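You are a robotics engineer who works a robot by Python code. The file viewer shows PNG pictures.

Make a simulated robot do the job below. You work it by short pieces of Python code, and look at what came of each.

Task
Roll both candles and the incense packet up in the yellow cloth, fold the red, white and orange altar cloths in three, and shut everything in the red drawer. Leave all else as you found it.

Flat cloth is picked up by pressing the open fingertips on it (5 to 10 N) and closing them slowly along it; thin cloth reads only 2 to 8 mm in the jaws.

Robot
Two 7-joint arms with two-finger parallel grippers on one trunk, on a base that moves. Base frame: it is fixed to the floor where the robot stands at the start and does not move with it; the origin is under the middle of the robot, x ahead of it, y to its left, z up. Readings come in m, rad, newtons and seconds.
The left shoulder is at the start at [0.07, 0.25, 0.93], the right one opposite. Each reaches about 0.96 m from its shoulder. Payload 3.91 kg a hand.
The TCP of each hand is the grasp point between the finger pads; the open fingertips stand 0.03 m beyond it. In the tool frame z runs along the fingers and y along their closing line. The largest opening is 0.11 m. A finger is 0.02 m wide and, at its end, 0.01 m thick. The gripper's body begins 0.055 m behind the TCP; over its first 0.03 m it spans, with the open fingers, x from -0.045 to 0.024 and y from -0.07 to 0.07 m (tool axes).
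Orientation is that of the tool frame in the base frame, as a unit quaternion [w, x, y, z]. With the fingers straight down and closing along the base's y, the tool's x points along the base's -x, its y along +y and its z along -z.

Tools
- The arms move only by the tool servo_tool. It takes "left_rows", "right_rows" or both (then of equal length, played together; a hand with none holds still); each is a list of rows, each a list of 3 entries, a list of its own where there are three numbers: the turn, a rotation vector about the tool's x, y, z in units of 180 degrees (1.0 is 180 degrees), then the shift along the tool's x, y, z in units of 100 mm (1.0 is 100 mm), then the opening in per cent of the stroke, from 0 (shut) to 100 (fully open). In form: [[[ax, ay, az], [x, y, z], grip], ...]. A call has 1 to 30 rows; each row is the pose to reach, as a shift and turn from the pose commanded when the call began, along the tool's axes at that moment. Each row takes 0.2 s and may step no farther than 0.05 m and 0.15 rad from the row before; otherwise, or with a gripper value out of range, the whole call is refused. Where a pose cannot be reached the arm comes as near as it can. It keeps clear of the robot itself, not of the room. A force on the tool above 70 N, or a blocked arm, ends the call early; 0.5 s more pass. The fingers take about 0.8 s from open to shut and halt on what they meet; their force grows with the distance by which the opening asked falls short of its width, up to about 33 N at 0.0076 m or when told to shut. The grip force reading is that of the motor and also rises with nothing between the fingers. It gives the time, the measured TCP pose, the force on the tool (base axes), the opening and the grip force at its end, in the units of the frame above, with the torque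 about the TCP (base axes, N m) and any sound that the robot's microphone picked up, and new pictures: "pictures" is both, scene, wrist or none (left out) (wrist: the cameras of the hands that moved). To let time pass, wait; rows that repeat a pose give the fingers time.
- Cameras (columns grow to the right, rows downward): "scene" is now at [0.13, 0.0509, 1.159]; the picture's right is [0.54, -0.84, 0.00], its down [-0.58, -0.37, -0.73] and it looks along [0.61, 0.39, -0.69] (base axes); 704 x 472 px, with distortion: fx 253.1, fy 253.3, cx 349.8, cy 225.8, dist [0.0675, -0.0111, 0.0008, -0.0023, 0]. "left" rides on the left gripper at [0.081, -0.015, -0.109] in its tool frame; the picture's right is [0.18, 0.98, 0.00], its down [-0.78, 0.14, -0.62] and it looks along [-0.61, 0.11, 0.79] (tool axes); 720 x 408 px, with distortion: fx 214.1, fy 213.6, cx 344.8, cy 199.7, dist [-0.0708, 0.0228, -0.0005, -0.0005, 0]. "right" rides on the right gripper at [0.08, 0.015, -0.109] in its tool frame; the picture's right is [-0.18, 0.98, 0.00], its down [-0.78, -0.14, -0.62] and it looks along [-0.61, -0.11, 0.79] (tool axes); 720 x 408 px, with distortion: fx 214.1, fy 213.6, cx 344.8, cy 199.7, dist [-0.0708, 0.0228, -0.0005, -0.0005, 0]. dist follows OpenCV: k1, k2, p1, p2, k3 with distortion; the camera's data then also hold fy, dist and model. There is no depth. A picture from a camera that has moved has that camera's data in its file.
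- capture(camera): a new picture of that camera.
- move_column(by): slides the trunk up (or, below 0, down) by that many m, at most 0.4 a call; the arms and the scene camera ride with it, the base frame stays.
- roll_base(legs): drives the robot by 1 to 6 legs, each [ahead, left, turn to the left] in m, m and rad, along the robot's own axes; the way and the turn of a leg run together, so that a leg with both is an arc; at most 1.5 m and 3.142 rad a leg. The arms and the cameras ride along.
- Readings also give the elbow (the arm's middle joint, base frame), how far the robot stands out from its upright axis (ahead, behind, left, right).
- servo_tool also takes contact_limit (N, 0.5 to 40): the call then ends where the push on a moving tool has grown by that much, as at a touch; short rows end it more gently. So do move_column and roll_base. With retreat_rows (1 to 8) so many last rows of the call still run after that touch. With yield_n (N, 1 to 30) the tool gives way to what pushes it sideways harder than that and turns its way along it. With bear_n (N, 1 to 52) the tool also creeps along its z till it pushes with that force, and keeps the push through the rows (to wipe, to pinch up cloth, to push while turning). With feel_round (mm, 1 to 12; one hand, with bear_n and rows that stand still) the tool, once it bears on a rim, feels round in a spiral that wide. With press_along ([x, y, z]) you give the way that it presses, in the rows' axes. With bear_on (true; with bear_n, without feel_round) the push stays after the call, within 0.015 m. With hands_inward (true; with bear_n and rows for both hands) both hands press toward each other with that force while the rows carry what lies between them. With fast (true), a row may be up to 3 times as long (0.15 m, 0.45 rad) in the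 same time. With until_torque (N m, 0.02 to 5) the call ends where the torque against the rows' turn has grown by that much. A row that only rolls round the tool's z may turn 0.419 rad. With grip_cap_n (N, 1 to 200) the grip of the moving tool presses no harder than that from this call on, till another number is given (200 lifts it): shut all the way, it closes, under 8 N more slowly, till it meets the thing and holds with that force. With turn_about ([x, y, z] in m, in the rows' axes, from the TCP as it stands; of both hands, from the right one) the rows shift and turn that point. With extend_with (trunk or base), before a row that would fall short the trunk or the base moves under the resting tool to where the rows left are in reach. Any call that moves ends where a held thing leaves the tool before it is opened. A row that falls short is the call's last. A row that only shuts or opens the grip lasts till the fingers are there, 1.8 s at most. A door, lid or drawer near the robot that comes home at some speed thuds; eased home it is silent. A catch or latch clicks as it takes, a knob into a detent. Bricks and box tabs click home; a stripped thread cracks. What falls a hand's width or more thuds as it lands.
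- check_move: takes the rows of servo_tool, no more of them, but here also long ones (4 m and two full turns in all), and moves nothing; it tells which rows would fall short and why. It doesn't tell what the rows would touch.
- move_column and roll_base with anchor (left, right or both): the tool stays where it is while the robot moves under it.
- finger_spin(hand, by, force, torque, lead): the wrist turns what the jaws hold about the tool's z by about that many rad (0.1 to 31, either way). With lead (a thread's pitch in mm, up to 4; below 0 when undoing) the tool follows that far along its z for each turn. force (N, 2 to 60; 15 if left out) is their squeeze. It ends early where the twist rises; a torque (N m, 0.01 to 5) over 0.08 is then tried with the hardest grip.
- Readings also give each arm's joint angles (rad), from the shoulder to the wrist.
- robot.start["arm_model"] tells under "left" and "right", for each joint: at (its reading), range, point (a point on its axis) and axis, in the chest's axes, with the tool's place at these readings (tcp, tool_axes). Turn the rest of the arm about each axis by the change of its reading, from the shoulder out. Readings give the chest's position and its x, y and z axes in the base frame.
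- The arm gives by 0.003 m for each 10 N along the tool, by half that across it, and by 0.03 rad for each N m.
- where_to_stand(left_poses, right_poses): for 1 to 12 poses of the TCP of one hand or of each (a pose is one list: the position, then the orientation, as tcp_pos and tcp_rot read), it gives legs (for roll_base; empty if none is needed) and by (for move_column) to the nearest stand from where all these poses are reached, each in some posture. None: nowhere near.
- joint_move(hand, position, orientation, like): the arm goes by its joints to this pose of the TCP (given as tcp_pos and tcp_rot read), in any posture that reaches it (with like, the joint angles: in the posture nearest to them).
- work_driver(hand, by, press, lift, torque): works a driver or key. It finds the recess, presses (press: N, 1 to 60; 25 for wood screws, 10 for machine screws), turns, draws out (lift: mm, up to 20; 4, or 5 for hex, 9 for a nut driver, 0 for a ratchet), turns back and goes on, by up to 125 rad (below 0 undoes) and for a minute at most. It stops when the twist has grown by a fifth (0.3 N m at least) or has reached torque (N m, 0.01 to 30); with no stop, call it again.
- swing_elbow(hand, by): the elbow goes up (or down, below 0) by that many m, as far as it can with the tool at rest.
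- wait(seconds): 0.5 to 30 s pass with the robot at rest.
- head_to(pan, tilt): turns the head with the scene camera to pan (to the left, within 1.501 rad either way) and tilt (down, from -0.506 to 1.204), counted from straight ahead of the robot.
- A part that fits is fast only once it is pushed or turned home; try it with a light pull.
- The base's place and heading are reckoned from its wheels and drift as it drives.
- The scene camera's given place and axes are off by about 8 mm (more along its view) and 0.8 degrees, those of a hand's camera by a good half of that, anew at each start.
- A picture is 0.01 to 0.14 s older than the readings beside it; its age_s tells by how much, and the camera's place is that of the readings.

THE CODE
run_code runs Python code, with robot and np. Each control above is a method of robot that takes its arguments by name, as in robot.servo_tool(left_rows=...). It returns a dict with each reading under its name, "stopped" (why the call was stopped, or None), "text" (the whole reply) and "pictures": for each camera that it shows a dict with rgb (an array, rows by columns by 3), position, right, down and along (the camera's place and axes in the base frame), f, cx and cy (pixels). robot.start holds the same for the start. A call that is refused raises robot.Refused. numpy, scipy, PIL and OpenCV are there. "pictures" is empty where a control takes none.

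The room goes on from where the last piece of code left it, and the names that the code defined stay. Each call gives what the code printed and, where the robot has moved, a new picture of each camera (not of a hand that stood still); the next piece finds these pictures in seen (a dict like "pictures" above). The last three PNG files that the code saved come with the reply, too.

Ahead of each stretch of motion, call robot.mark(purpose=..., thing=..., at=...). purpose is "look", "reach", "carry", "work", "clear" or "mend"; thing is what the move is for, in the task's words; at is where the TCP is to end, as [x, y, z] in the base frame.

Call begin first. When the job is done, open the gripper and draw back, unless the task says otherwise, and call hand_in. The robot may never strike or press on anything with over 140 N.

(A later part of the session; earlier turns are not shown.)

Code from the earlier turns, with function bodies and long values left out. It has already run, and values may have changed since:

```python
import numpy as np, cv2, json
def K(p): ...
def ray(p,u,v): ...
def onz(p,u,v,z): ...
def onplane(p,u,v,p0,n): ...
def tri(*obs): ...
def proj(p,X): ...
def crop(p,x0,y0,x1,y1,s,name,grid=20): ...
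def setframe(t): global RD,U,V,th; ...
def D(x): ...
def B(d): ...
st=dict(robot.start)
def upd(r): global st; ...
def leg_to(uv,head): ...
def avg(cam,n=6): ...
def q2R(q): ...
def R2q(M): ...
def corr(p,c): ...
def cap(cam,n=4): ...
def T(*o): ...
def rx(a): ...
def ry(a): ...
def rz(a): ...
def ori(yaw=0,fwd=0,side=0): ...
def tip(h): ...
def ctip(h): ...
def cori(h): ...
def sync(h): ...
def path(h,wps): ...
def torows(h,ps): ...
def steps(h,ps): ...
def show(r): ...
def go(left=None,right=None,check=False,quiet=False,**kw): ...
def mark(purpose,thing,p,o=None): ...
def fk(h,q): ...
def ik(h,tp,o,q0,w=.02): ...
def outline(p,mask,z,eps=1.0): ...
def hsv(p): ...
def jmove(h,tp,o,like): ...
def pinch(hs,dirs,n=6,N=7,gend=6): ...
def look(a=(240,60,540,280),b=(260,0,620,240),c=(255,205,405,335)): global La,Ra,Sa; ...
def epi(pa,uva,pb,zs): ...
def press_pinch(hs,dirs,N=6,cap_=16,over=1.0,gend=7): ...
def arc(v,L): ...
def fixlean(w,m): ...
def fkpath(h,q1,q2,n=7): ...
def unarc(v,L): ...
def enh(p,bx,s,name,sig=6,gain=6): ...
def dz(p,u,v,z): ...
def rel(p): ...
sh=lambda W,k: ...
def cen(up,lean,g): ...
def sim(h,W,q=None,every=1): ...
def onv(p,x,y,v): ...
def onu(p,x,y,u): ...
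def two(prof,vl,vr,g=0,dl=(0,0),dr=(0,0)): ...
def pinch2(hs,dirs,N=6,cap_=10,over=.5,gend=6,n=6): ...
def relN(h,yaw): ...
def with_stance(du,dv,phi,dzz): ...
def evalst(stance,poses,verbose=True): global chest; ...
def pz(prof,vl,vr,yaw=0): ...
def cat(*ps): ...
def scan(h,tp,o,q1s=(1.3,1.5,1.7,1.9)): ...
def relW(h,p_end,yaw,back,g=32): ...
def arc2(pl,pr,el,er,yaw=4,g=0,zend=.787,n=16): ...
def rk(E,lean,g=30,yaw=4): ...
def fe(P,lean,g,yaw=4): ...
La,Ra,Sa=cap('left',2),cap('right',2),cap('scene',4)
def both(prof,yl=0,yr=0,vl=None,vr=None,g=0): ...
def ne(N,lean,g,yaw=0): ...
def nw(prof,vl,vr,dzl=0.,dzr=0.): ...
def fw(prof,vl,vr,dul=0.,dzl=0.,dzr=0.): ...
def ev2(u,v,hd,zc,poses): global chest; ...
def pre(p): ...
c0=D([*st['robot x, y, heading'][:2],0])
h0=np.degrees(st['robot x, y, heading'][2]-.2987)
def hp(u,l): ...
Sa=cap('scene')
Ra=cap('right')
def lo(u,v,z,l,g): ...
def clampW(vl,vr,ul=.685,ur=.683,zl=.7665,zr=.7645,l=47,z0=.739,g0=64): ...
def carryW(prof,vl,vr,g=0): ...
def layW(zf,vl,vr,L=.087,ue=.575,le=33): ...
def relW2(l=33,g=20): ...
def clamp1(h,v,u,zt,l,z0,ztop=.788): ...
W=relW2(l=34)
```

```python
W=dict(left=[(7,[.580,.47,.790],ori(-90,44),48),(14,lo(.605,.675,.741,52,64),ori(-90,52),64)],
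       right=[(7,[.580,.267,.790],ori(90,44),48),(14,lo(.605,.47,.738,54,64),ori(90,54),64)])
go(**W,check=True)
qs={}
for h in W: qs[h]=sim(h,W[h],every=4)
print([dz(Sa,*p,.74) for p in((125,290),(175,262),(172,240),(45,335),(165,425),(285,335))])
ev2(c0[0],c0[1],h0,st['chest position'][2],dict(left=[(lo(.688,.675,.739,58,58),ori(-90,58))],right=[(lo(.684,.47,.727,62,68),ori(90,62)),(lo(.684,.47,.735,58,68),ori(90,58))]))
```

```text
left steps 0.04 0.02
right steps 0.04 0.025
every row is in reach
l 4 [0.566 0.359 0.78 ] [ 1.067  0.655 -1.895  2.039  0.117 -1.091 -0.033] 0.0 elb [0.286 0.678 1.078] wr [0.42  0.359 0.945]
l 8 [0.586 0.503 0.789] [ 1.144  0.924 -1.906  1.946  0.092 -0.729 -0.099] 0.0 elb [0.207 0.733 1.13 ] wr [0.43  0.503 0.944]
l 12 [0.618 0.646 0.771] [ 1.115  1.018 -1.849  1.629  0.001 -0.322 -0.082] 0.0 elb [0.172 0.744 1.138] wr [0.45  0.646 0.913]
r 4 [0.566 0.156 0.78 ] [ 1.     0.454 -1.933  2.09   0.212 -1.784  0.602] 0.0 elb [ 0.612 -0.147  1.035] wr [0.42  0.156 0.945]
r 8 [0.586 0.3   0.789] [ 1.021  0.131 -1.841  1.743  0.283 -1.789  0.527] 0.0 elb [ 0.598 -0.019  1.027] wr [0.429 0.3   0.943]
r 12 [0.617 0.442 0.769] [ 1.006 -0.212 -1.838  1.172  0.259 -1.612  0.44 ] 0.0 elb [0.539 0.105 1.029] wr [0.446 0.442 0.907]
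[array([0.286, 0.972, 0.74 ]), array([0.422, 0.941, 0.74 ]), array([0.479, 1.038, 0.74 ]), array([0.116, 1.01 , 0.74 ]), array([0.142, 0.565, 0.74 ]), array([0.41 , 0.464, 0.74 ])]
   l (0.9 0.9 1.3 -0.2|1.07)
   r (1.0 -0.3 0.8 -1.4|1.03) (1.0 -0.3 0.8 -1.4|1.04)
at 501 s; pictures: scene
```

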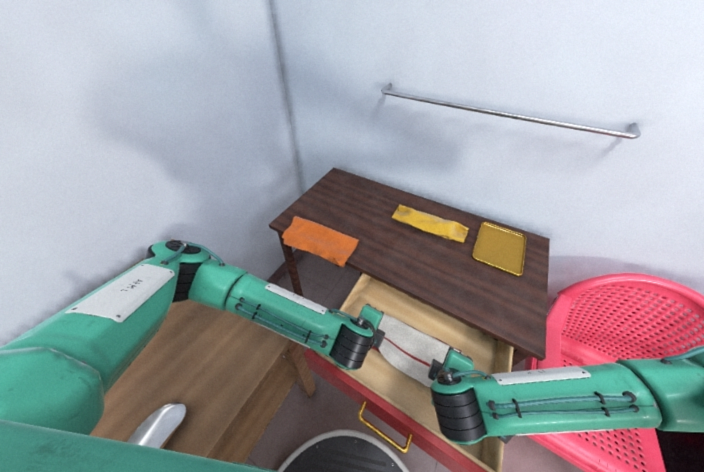

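```python
mark('reach','orange altar cloth',lo(.688,.675,.739,58,58),ori(-90,58))
r=go(**W)
look((250,60,490,260),(220,30,460,230),(260,190,400,310))
```

```text
t 505.7 stopped: None
left tip [0.626 0.675 0.767] w 0.0644 gf 0.1 F [ 0.7 -0.7  0.2] q [1.044, 1.026, -1.749, 1.559, -0.045, -0.251, -0.093] elb [0.16 0.74 1.13]
right tip [0.626 0.469 0.761] w 0.0636 gf 0.0 F [-0.1 -0.4  0.2] q [0.991, -0.291, -1.857, 1.023, 0.232, -1.566, 0.435] elb [0.52 0.13 1.03]
  > left joints allow a turn about the tool's z of: [4.014, -5.585]
  > right joints allow a turn about the tool's z of: [1.92, -1.745]
at 506 s; pictures: scene, right, left, a.png, b.png, c.png
```

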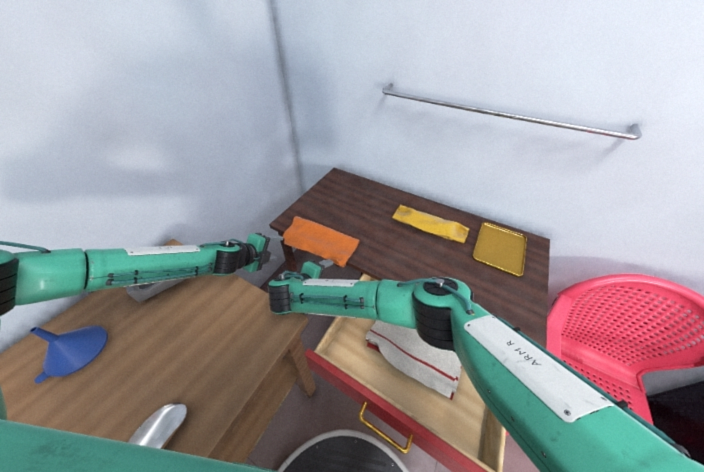

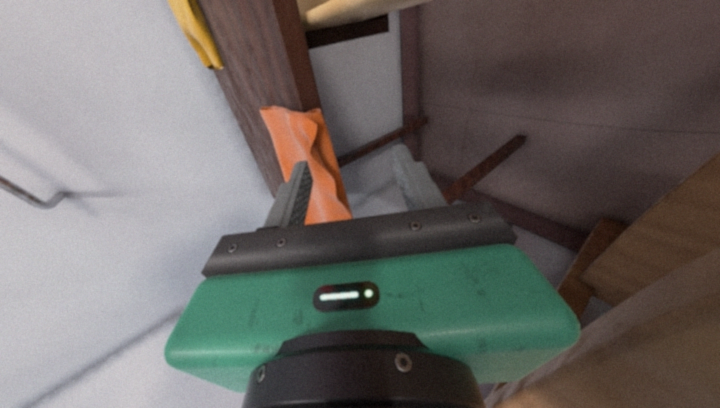

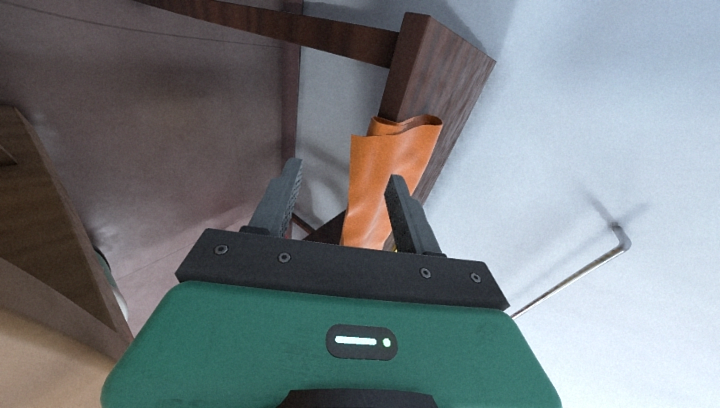

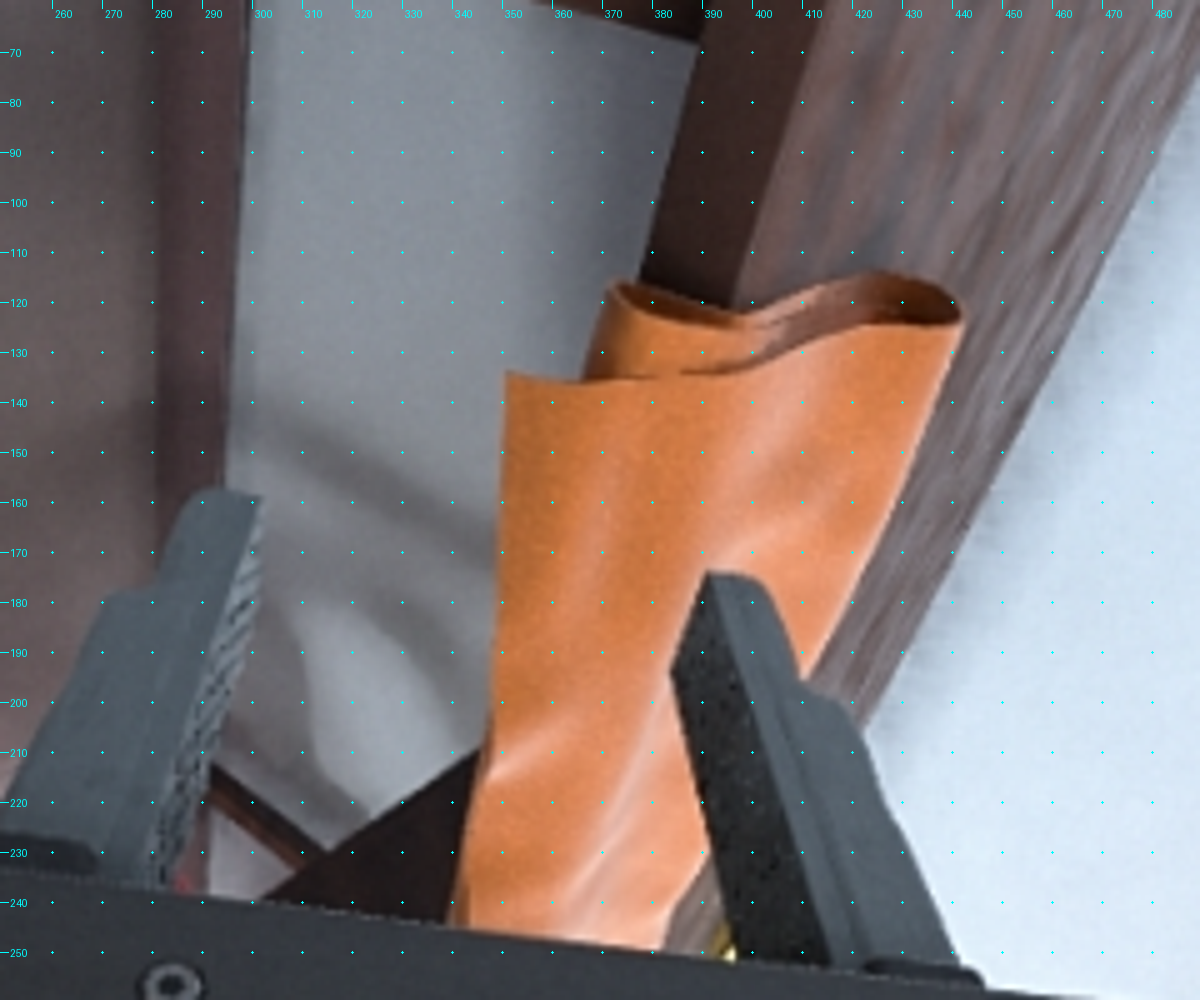

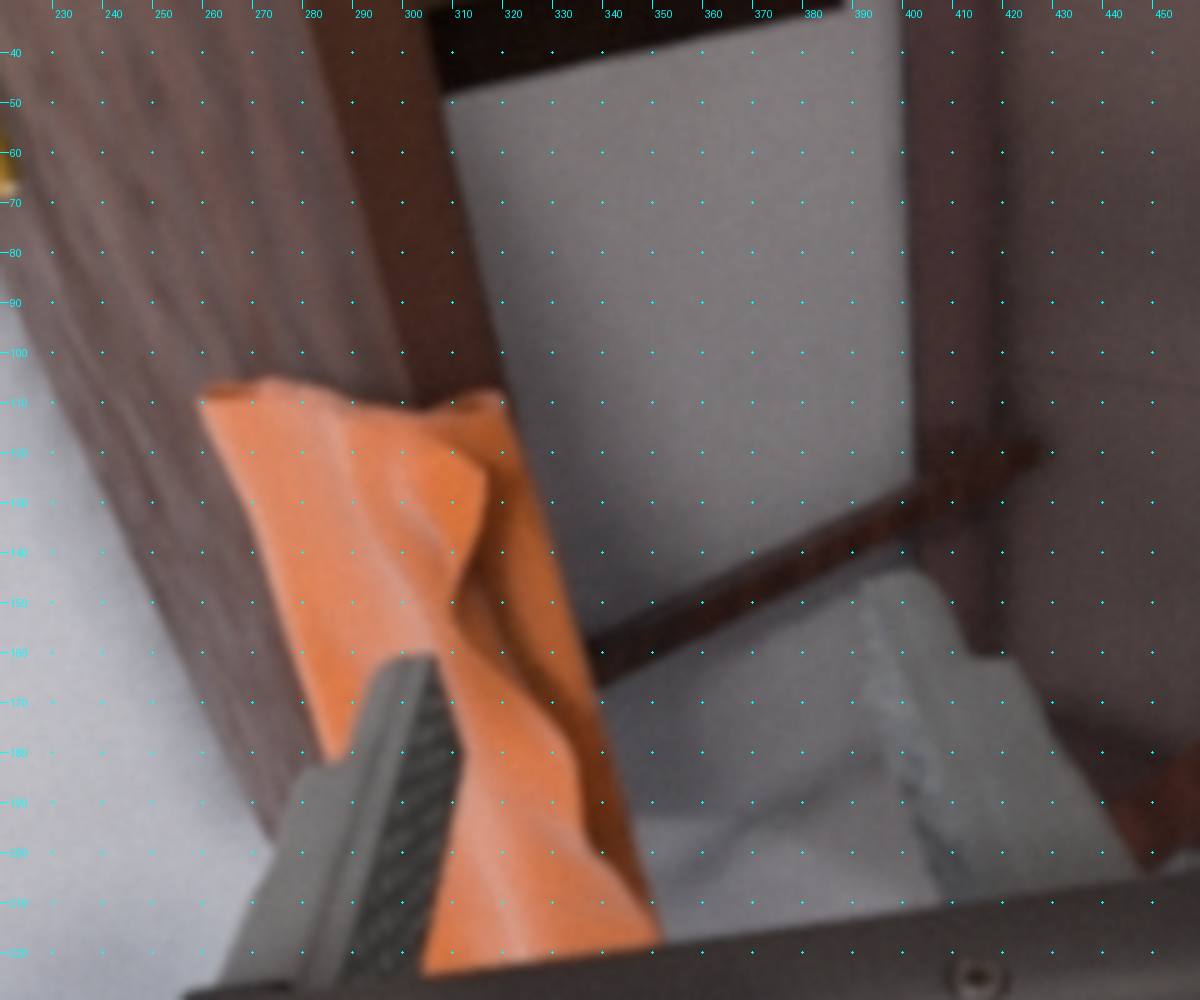

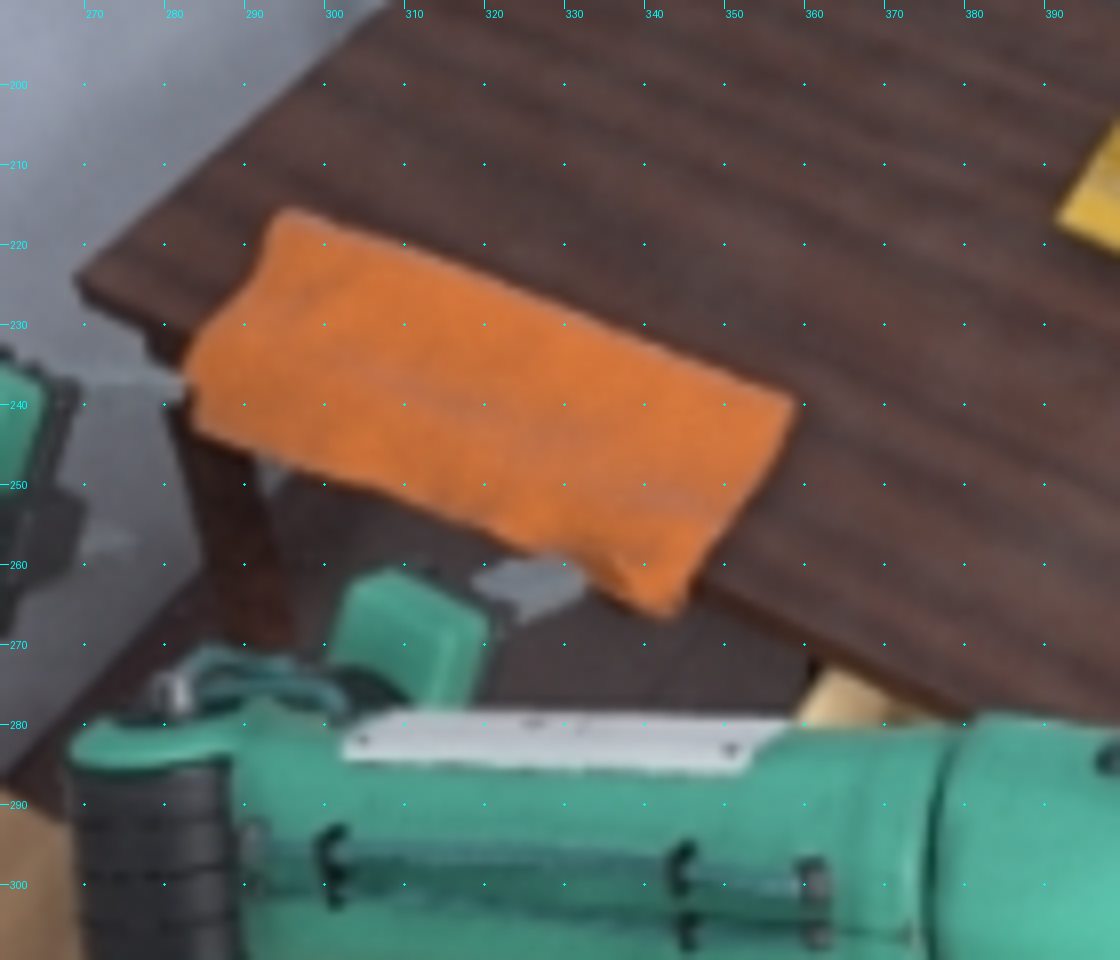

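```python
print('L edge',[dz(La,*p,.76) for p in((412,60),(403,90),(397,115))], 'under',[onu(La,*p,.698) for p in((387,75),(378,110))])
print('R edge',[dz(Ra,*p,.76) for p in((283,35),(292,70),(301,105))],'under',[onu(Ra,*p,.690) for p in((305,35),(318,100))])
print('tri L hem corner',T((La,351,134),(Sa,283,243)),'far',T((La,442,122),(Sa,294,216)))
for v in (.70,.708): print('L fold',onv(La,371,118,v),'hem',onv(La,351,134,v-.012))
for z in (.755,.765): print('L hem line',z,[dz(La,*p,z) for p in((351,134),(349,170),(346,210),(340,243))],'fold',dz(La,366,135,z))
print('tri R hem corner',T((Ra,317,124),(Sa,343,266)),'far',T((Ra,259,109),(Sa,359,239)))
for v in (.435,.445): print('R fold',onv(Ra,320,109,v),'hem',onv(Ra,317,124,v))
for z in (.755,.765): print('R fold line',z,[dz(Ra,*p,z) for p in((320,109),(330,140),(341,175),(351,215))])
for v in (.47,.48): print('R pucker',onv(Ra,309,150,v),onv(Ra,333,180,v+.03))
crop(Sa,355,305,475,405,10,'c.png',10)
```

```text
L edge [array([0.706, 0.754, 0.76 ]), array([0.707, 0.73 , 0.76 ]), array([0.71 , 0.708, 0.76 ])] under [array([0.698, 0.739, 0.745]), array([0.698, 0.709, 0.745])]
R edge [array([0.686, 0.381, 0.76 ]), array([0.688, 0.405, 0.76 ]), array([0.69 , 0.434, 0.76 ])] under [array([0.69 , 0.384, 0.74 ]), array([0.69 , 0.435, 0.742])]
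tri L hem corner (array([0.665, 0.689, 0.741]), [0.0018, 0.0018]) far (array([0.76 , 0.705, 0.791]), [0.0007, 0.0007])
L fold [0.697 0.7   0.741] hem [0.67  0.688 0.739]
L fold [0.67  0.708 0.755] hem [0.652 0.696 0.751]
L hem line 0.755 [array([0.645, 0.699, 0.755]), array([0.654, 0.663, 0.755]), array([0.665, 0.609, 0.755]), array([0.67 , 0.551, 0.755])] fold [0.669 0.693 0.755]
L hem line 0.765 [array([0.63 , 0.705, 0.765]), array([0.637, 0.674, 0.765]), array([0.647, 0.626, 0.765]), array([0.652, 0.575, 0.765])] fold [0.651 0.701 0.765]
tri R hem corner (array([0.677, 0.445, 0.755]), [0.006, 0.006]) far (array([0.796, 0.443, 0.772]), [0.0008, 0.0008])
R fold [0.66  0.435 0.758] hem [0.628 0.435 0.779]
R fold [0.698 0.445 0.738] hem [0.659 0.445 0.764]
R fold line 0.755 [array([0.665, 0.436, 0.755]), array([0.661, 0.463, 0.755]), array([0.655, 0.498, 0.755]), array([0.654, 0.55 , 0.755])]
R fold line 0.765 [array([0.646, 0.431, 0.765]), array([0.642, 0.455, 0.765]), array([0.637, 0.486, 0.765]), array([0.635, 0.531, 0.765])]
R pucker [0.675 0.47  0.771] [0.657 0.5   0.764]
R pucker [0.698 0.48  0.762] [0.672 0.51  0.757]
at 506 s; pictures: c.png
```

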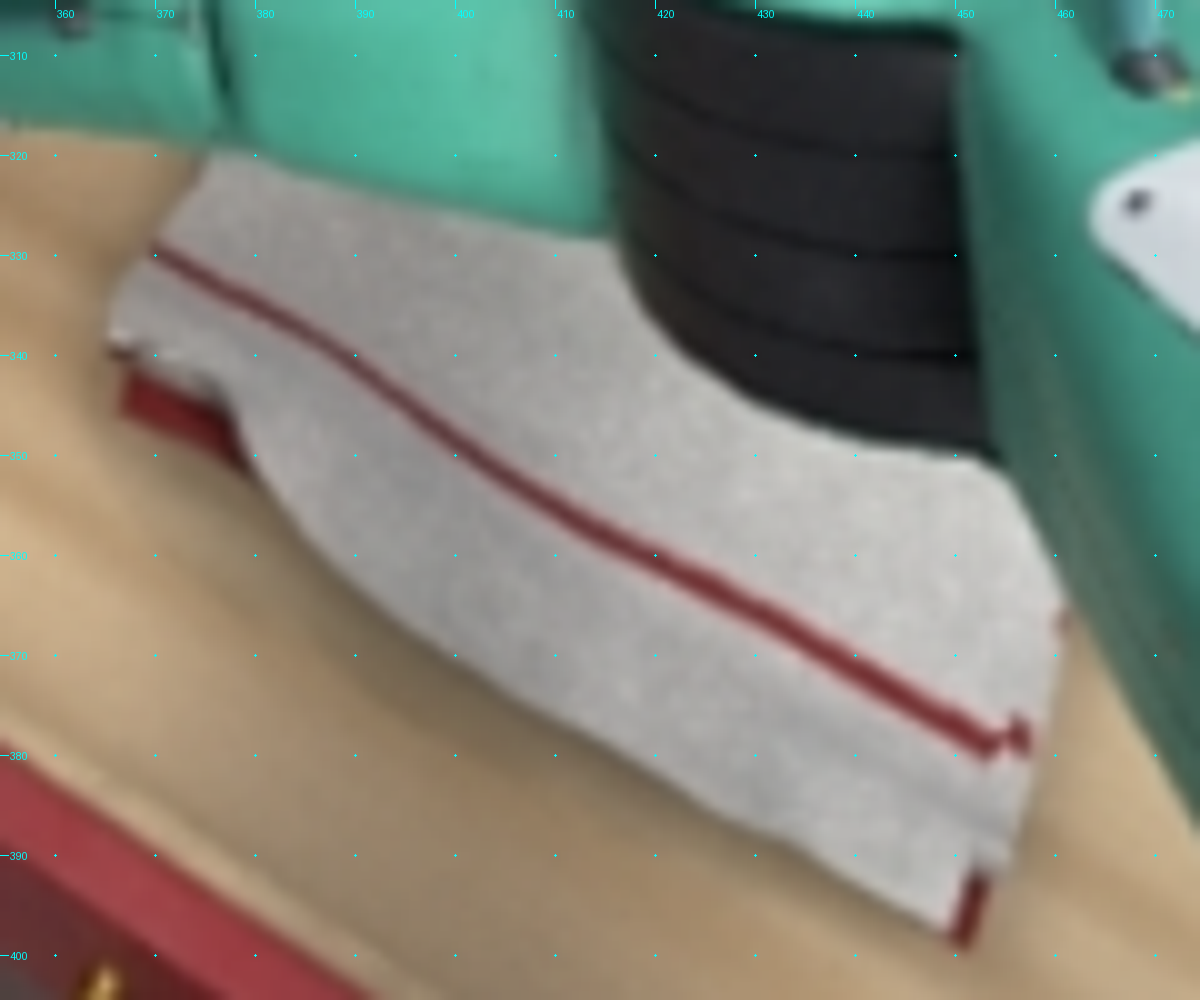

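```python
WL=clamp1('left',.673,.695,.7665,60,.727)
WR=clamp1('right',.47,.683,.7650,61,.729)
go(left=WL,right=WR,check=True)
r=go(left=WL[:2],right=WR[:2])
look((250,60,490,260),(220,30,460,230),None)
```

```text
left steps 0.02 0.047
right steps 0.016 0.041
every row is in reach
t 507.6 stopped: None
left tip [0.714 0.672 0.758] w 0.0714 gf 0.1 F [ 0.8 -0.8  0.2] q [0.869, 0.831, -1.456, 1.288, -0.272, -0.145, -0.012] elb [0.2  0.71 1.06]
right tip [0.701 0.469 0.756] w 0.0666 gf 0.1 F [-0.1 -0.7  0.2] q [0.995, -0.307, -1.888, 0.819, 0.145, -1.424, 0.428] elb [0.51 0.14 1.03]
  > left joints allow a turn about the tool's z of: [4.363, -5.76]
  > right joints allow a turn about the tool's z of: [2.269, -1.571]
at 508 s; pictures: scene, right, left, a.png, b.png
```

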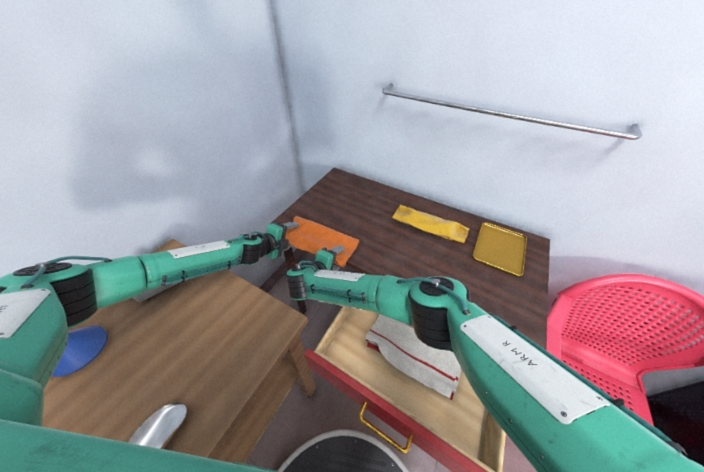

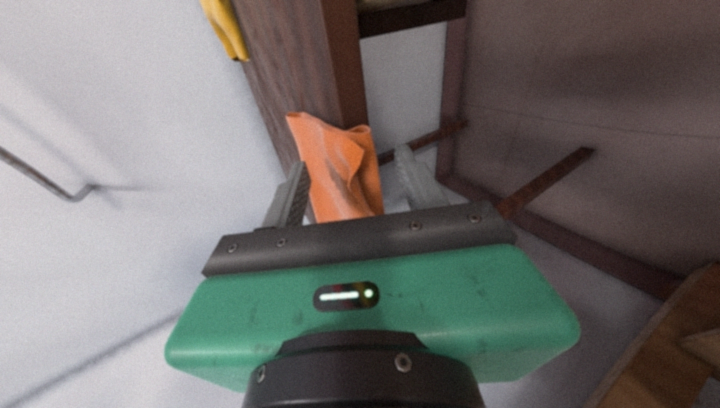

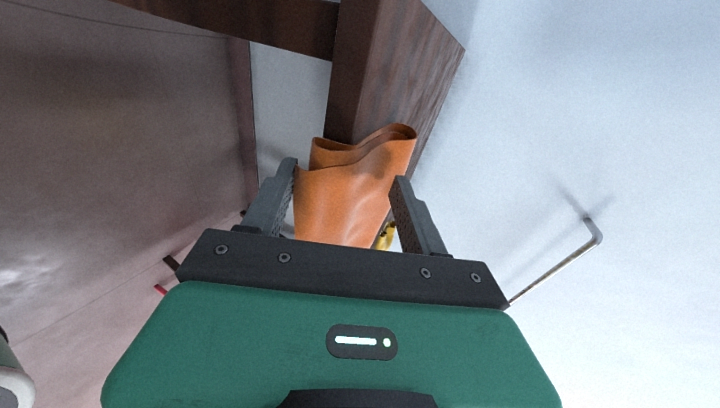

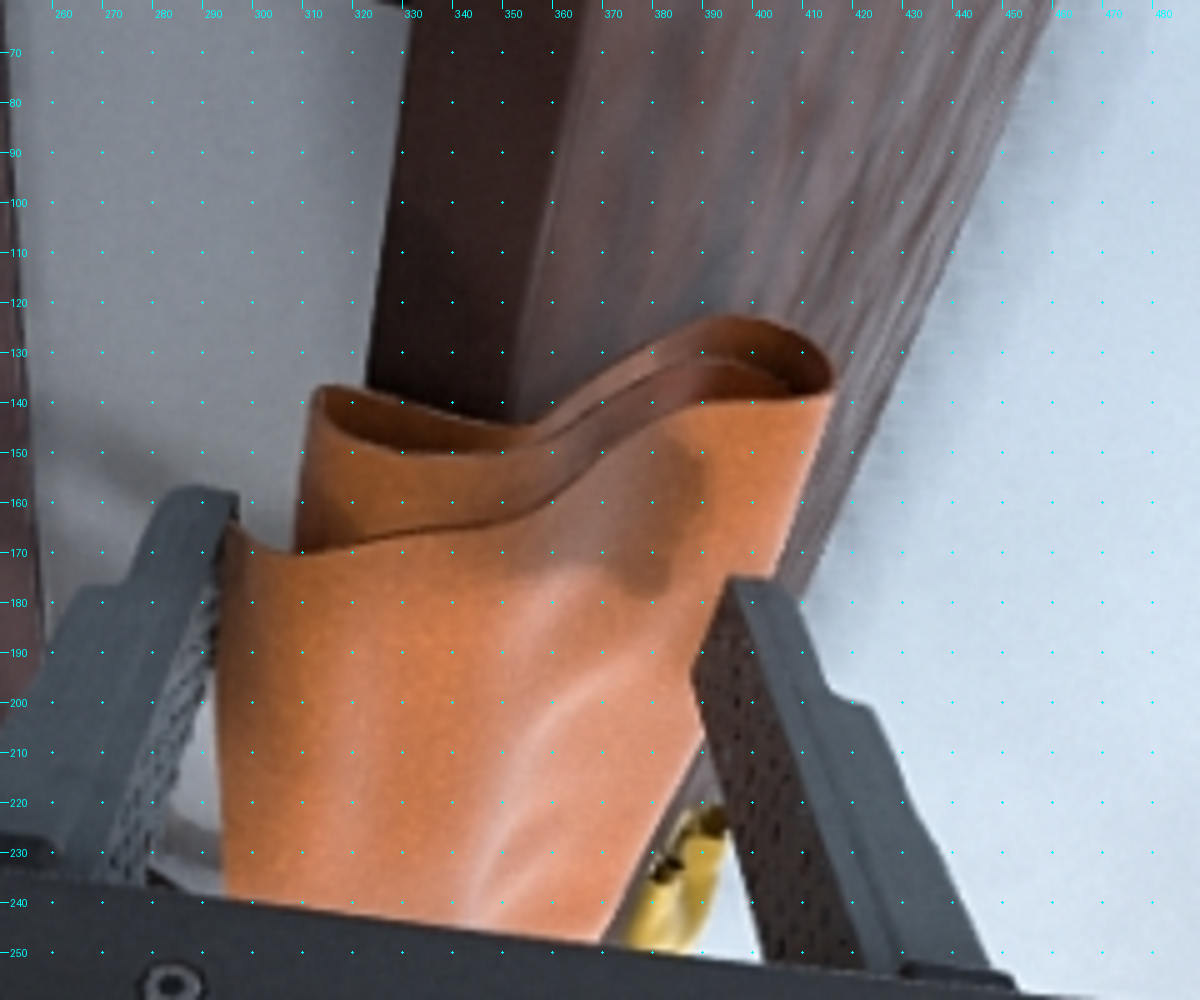

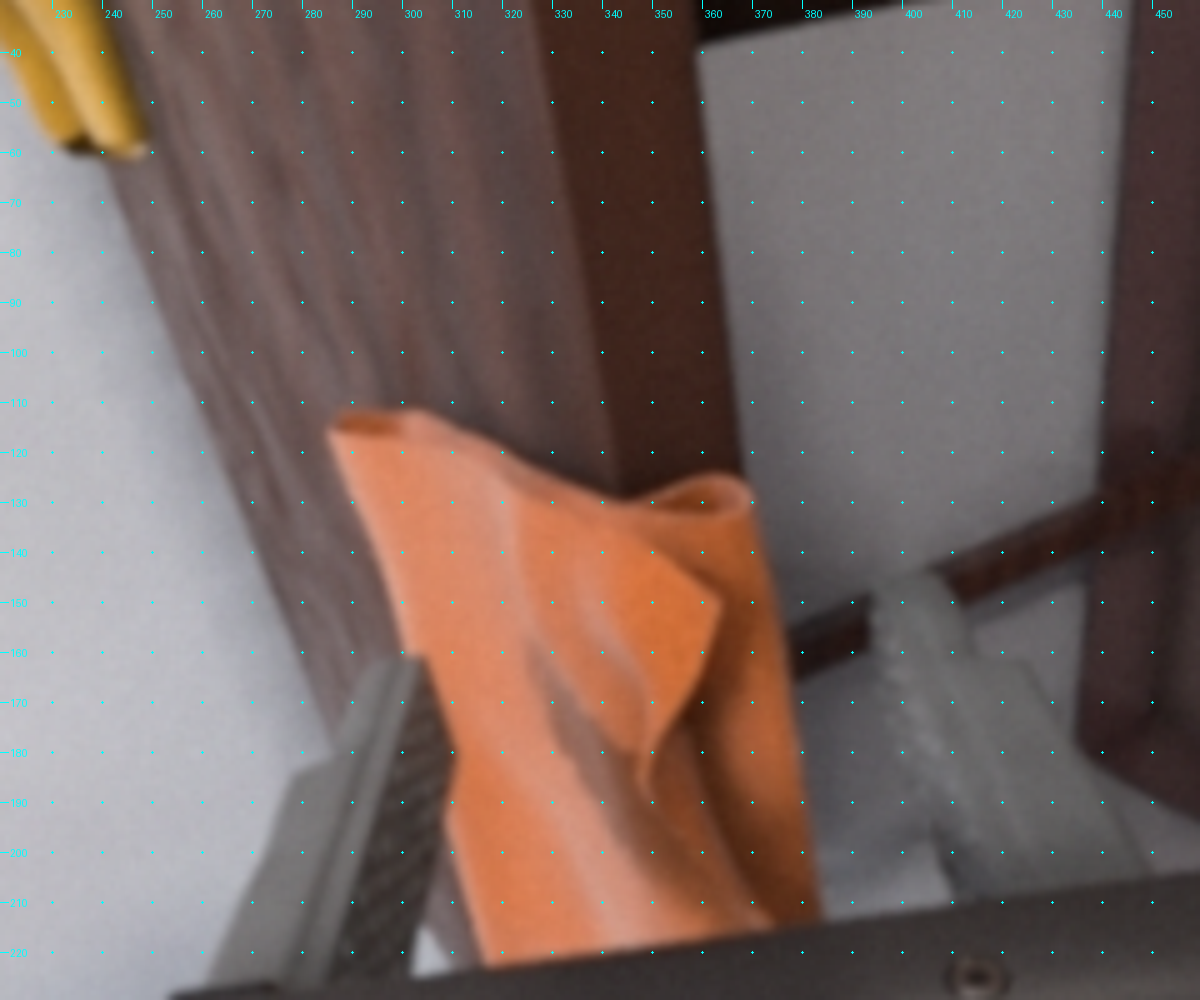

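```python
def rel(h,P):
    o=cori(h);t=tip(h);d=np.array(P)-t;return (o.T@d).round(4)
for px,v in (((295,164),.69),((295,164),.685),((293,180),.673),((293,190),.663),((293,200),.655),((293,200),.663),((313,137),.703),((308,170),.68),((308,170),.673)):
    P=onv(La,*px,v);print(px,v,P,rel('left',P))
print('edge',[dz(La,*p,.76) for p in((366,60),(360,100),(352,140))],[dz(Ra,*p,.76) for p in((326,35),(335,80),(343,120))])
for px,v in (((369,128),.438),((376,160),.462),((380,185),.475),((363,150),.45),((349,187),.47)):
    P=onv(Ra,*px,v);print(px,v,P,rel('right',P))
crop(La,265,125,365,245,9,'a.png',10)
```

```text
(295, 164) 0.69 [0.676 0.69  0.744] [ 0.018 -0.031 -0.025]
(295, 164) 0.685 [0.683 0.685 0.739] [ 0.013 -0.033 -0.017]
(293, 180) 0.673 [0.682 0.673 0.738] [ 0.001 -0.034 -0.018]
(293, 190) 0.663 [0.684 0.663 0.737] [-0.009 -0.034 -0.015]
(293, 200) 0.655 [0.683 0.655 0.738] [-0.017 -0.033 -0.017]
(293, 200) 0.663 [0.675 0.663 0.744] [-0.009 -0.032 -0.026]
(313, 137) 0.703 [0.691 0.703 0.744] [ 0.031 -0.023 -0.012]
(308, 170) 0.68 [0.69  0.68  0.744] [ 0.008 -0.025 -0.013]
(308, 170) 0.673 [0.699 0.673 0.737] [ 0.001 -0.026 -0.002]
edge [array([0.711, 0.748, 0.76 ]), array([0.714, 0.726, 0.76 ]), array([0.714, 0.7  , 0.76 ])] [array([0.69 , 0.389, 0.76 ]), array([0.689, 0.411, 0.76 ]), array([0.689, 0.434, 0.76 ])]
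(369, 128) 0.438 [0.671 0.438 0.753] [ 0.031  0.017 -0.025]
(376, 160) 0.462 [0.673 0.462 0.749] [ 0.007  0.02  -0.021]
(380, 185) 0.475 [0.663 0.475 0.754] [-0.006  0.02  -0.032]
(363, 150) 0.45 [0.671 0.45  0.759] [ 0.019  0.012 -0.028]
(349, 187) 0.47 [0.669 0.47  0.774] [-0.001 -0.    -0.036]
at 508 s; pictures: a.png
```

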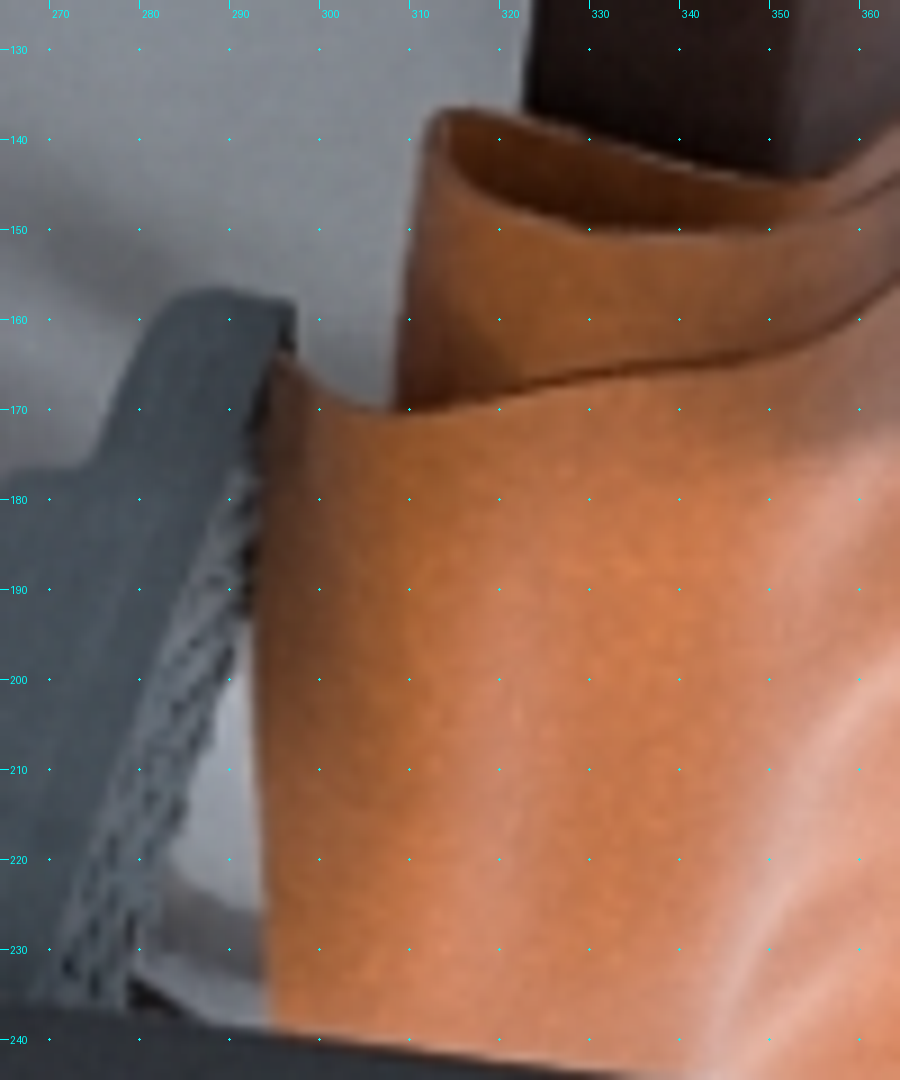

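```python
def clamp2(h,v,u,zt,l,z0):
    y=-90 if h=='left' else 90;s_=np.sin(np.radians(l));g1=(zt-z0)/s_*1000;o=ori(y,l)
    return [(3,lo(u,v,z0,l,g1),o,g1),(4,lo(u,v,z0,l,g1),o,g1),(9,lo(u,v,zt-.011,l,13),o,13),(11,lo(u,v,zt-.004,l,5),o,0),(13,None,None,0)]
mark('reach','orange altar cloth',lo(.695,.673,.7625,60,5),ori(-90,60))
r=go(left=clamp2('left',.673,.696,.7675,60,.712),right=clamp2('right',.47,.683,.7650,61,.729),grip_cap_n=200)
look((280,100,440,240),(270,90,430,230),(260,190,400,310))
```

```text
t 510.6 stopped: None
left tip [0.699 0.672 0.766] w 0.0115 gf 32.8 F [ 1.1 -1.   0.1] q [0.874, 0.878, -1.471, 1.358, -0.25, -0.176, -0.017] elb [0.19 0.72 1.07]
right tip [0.685 0.469 0.761] w 0.0041 gf 33.1 F [-0.2 -0.   0. ] q [1.005, -0.307, -1.909, 0.869, 0.162, -1.471, 0.449] elb [0.52 0.14 1.03]
  > left joints allow a turn about the tool's z of: [4.363, -5.76]
  > right joints allow a turn about the tool's z of: [2.269, -1.571]
at 511 s; pictures: scene, right, left, a.png, b.png, c.png
```

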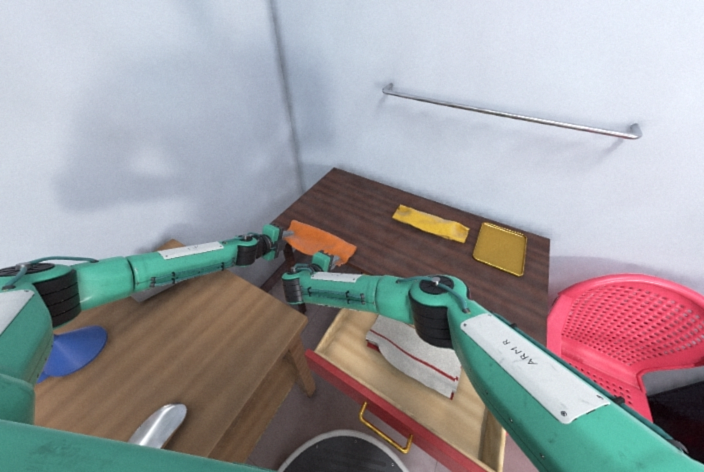

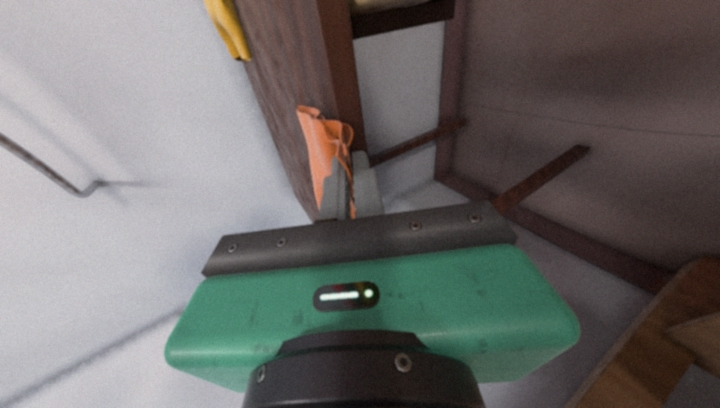

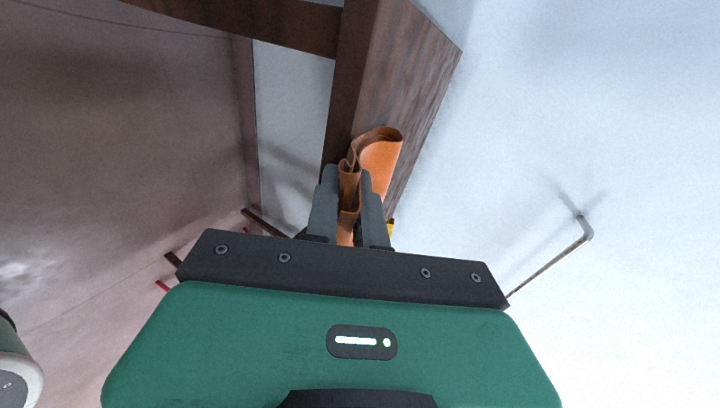

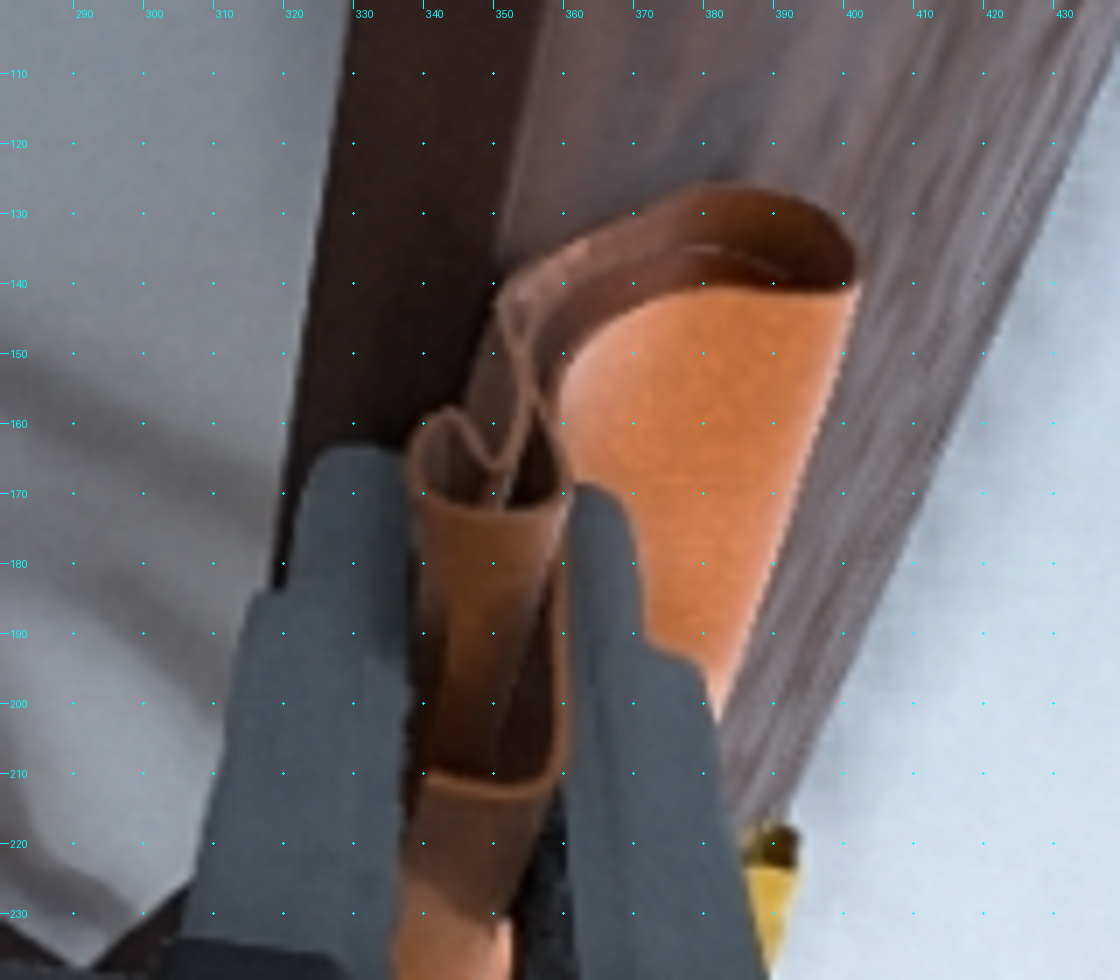

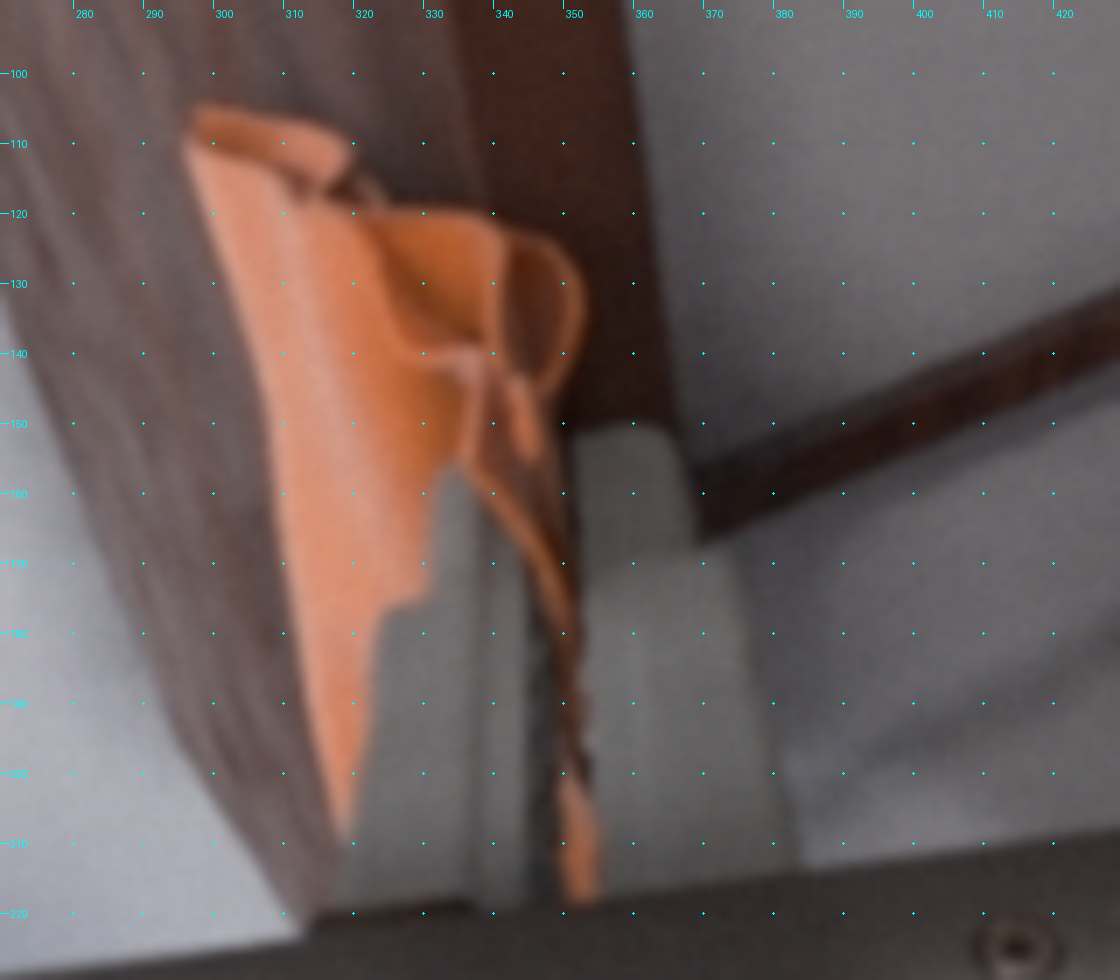

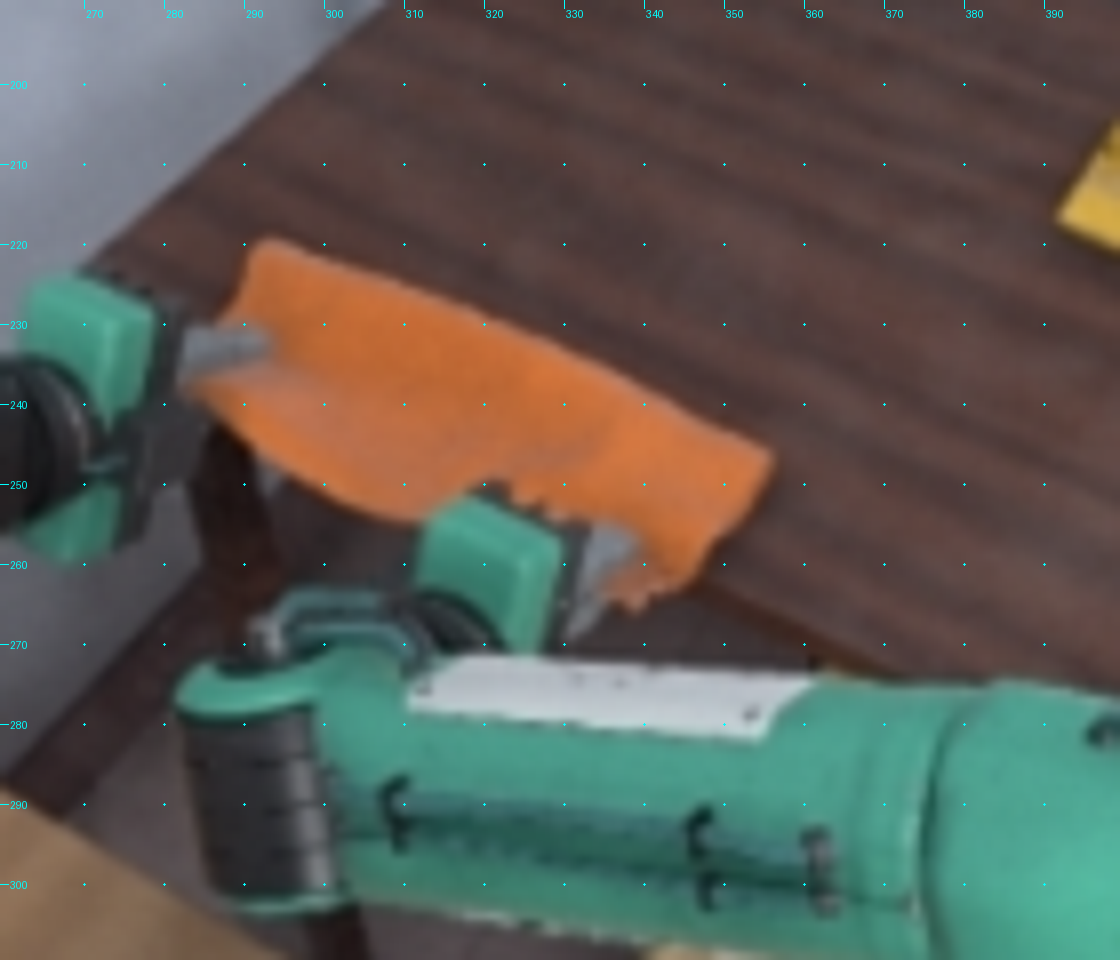

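```python
pl,pr=ctip('left'),ctip('right');print(pl,pr)
prof=[(3,.678,0,.790,57,.010),(7,.650,-.005,.828,52,.006),(10,.625,-.05,.846,48,.003),(14,.620,-.20,.848,47,0),(18,.622,-.345,.838,47,0),(21,.632,-.412,.805,47,0),(24,.643,-.424,.768,47,0)]
W=dict(left=[(k,[u+e,pl[1]+d,z],ori(-90,l),0) for k,u,d,z,l,e in prof],right=[(k,[u,pr[1]+d,z],ori(90,l),0) for k,u,d,z,l,e in prof])
go(**W,check=True)
for h in W: sim(h,W[h],every=6)
```

```text
[0.697 0.673 0.766] [0.684 0.47  0.763]
left steps 0.043 0.023
right steps 0.043 0.023
every row is in reach
l 6 [0.665 0.67  0.82 ] [ 1.241  0.991 -1.887  1.572  0.088 -0.269 -0.117] 0.0 elb [0.192 0.748 1.159] wr [0.489 0.67  0.951]
l 12 [0.622 0.556 0.847] [ 1.377  0.97  -2.018  1.916  0.222 -0.609 -0.135] 0.0 elb [0.207 0.749 1.186] wr [0.46  0.556 0.996]
l 18 [0.622 0.328 0.838] [ 1.226  0.527 -1.93   2.018  0.167 -1.144  0.05 ] 0.0 elb [0.345 0.656 1.114] wr [0.461 0.328 0.988]
l 24 [0.643 0.249 0.768] [ 1.093  0.295 -1.941  1.781  0.093 -1.16   0.108] 0.0 elb [0.384 0.578 1.056] wr [0.482 0.249 0.918]
r 6 [0.658 0.467 0.82 ] [ 1.095 -0.231 -1.793  1.128  0.293 -1.596  0.371] 0.0 elb [0.551 0.12  1.061] wr [0.482 0.467 0.951]
r 12 [0.621 0.353 0.847] [ 1.115  0.057 -1.757  1.66   0.349 -1.798  0.436] 0.0 elb [0.607 0.02  1.061] wr [0.459 0.353 0.996]
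r 18 [0.622 0.125 0.838] [ 1.109  0.596 -1.913  2.189  0.189 -1.777  0.531] 0.0 elb [ 0.627 -0.193  1.083] wr [0.461 0.125 0.988]
r 24 [0.643 0.046 0.768] [ 1.048  0.772 -2.035  2.116  0.011 -1.555  0.581] 0.0 elb [ 0.601 -0.263  1.084] wr [0.482 0.046 0.918]
at 511 s; pictures: scene
```

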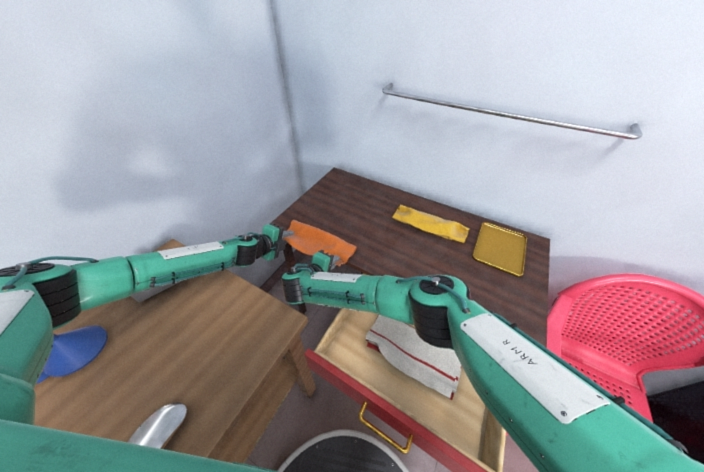

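```python
mark('carry','orange altar cloth into the red drawer',[.575,.249,.675],ori(-90,34))
W1={h:W[h][:2] for h in W}
r=go(**W1)
look((260,80,440,240),(270,70,450,230),None)
```

```text
t 512.5 stopped: None
left tip [0.657 0.667 0.829] w 0.0115 gf 32.9 F [ 1.1 -1.   0.2] q [1.344, 1.005, -1.998, 1.63, 0.108, -0.298, -0.089] elb [0.19 0.75 1.18]
right tip [0.652 0.464 0.826] w 0.0041 gf 33.1 F [-0.1 -0.2 -0.5] q [1.107, -0.216, -1.78, 1.18, 0.316, -1.63, 0.374] elb [0.56 0.11 1.06]
  > left joints allow a turn about the tool's z of: [3.84, -5.411]
  > right joints allow a turn about the tool's z of: [2.618, -3.665]
at 513 s; pictures: scene, right, left, a.png, b.png
```

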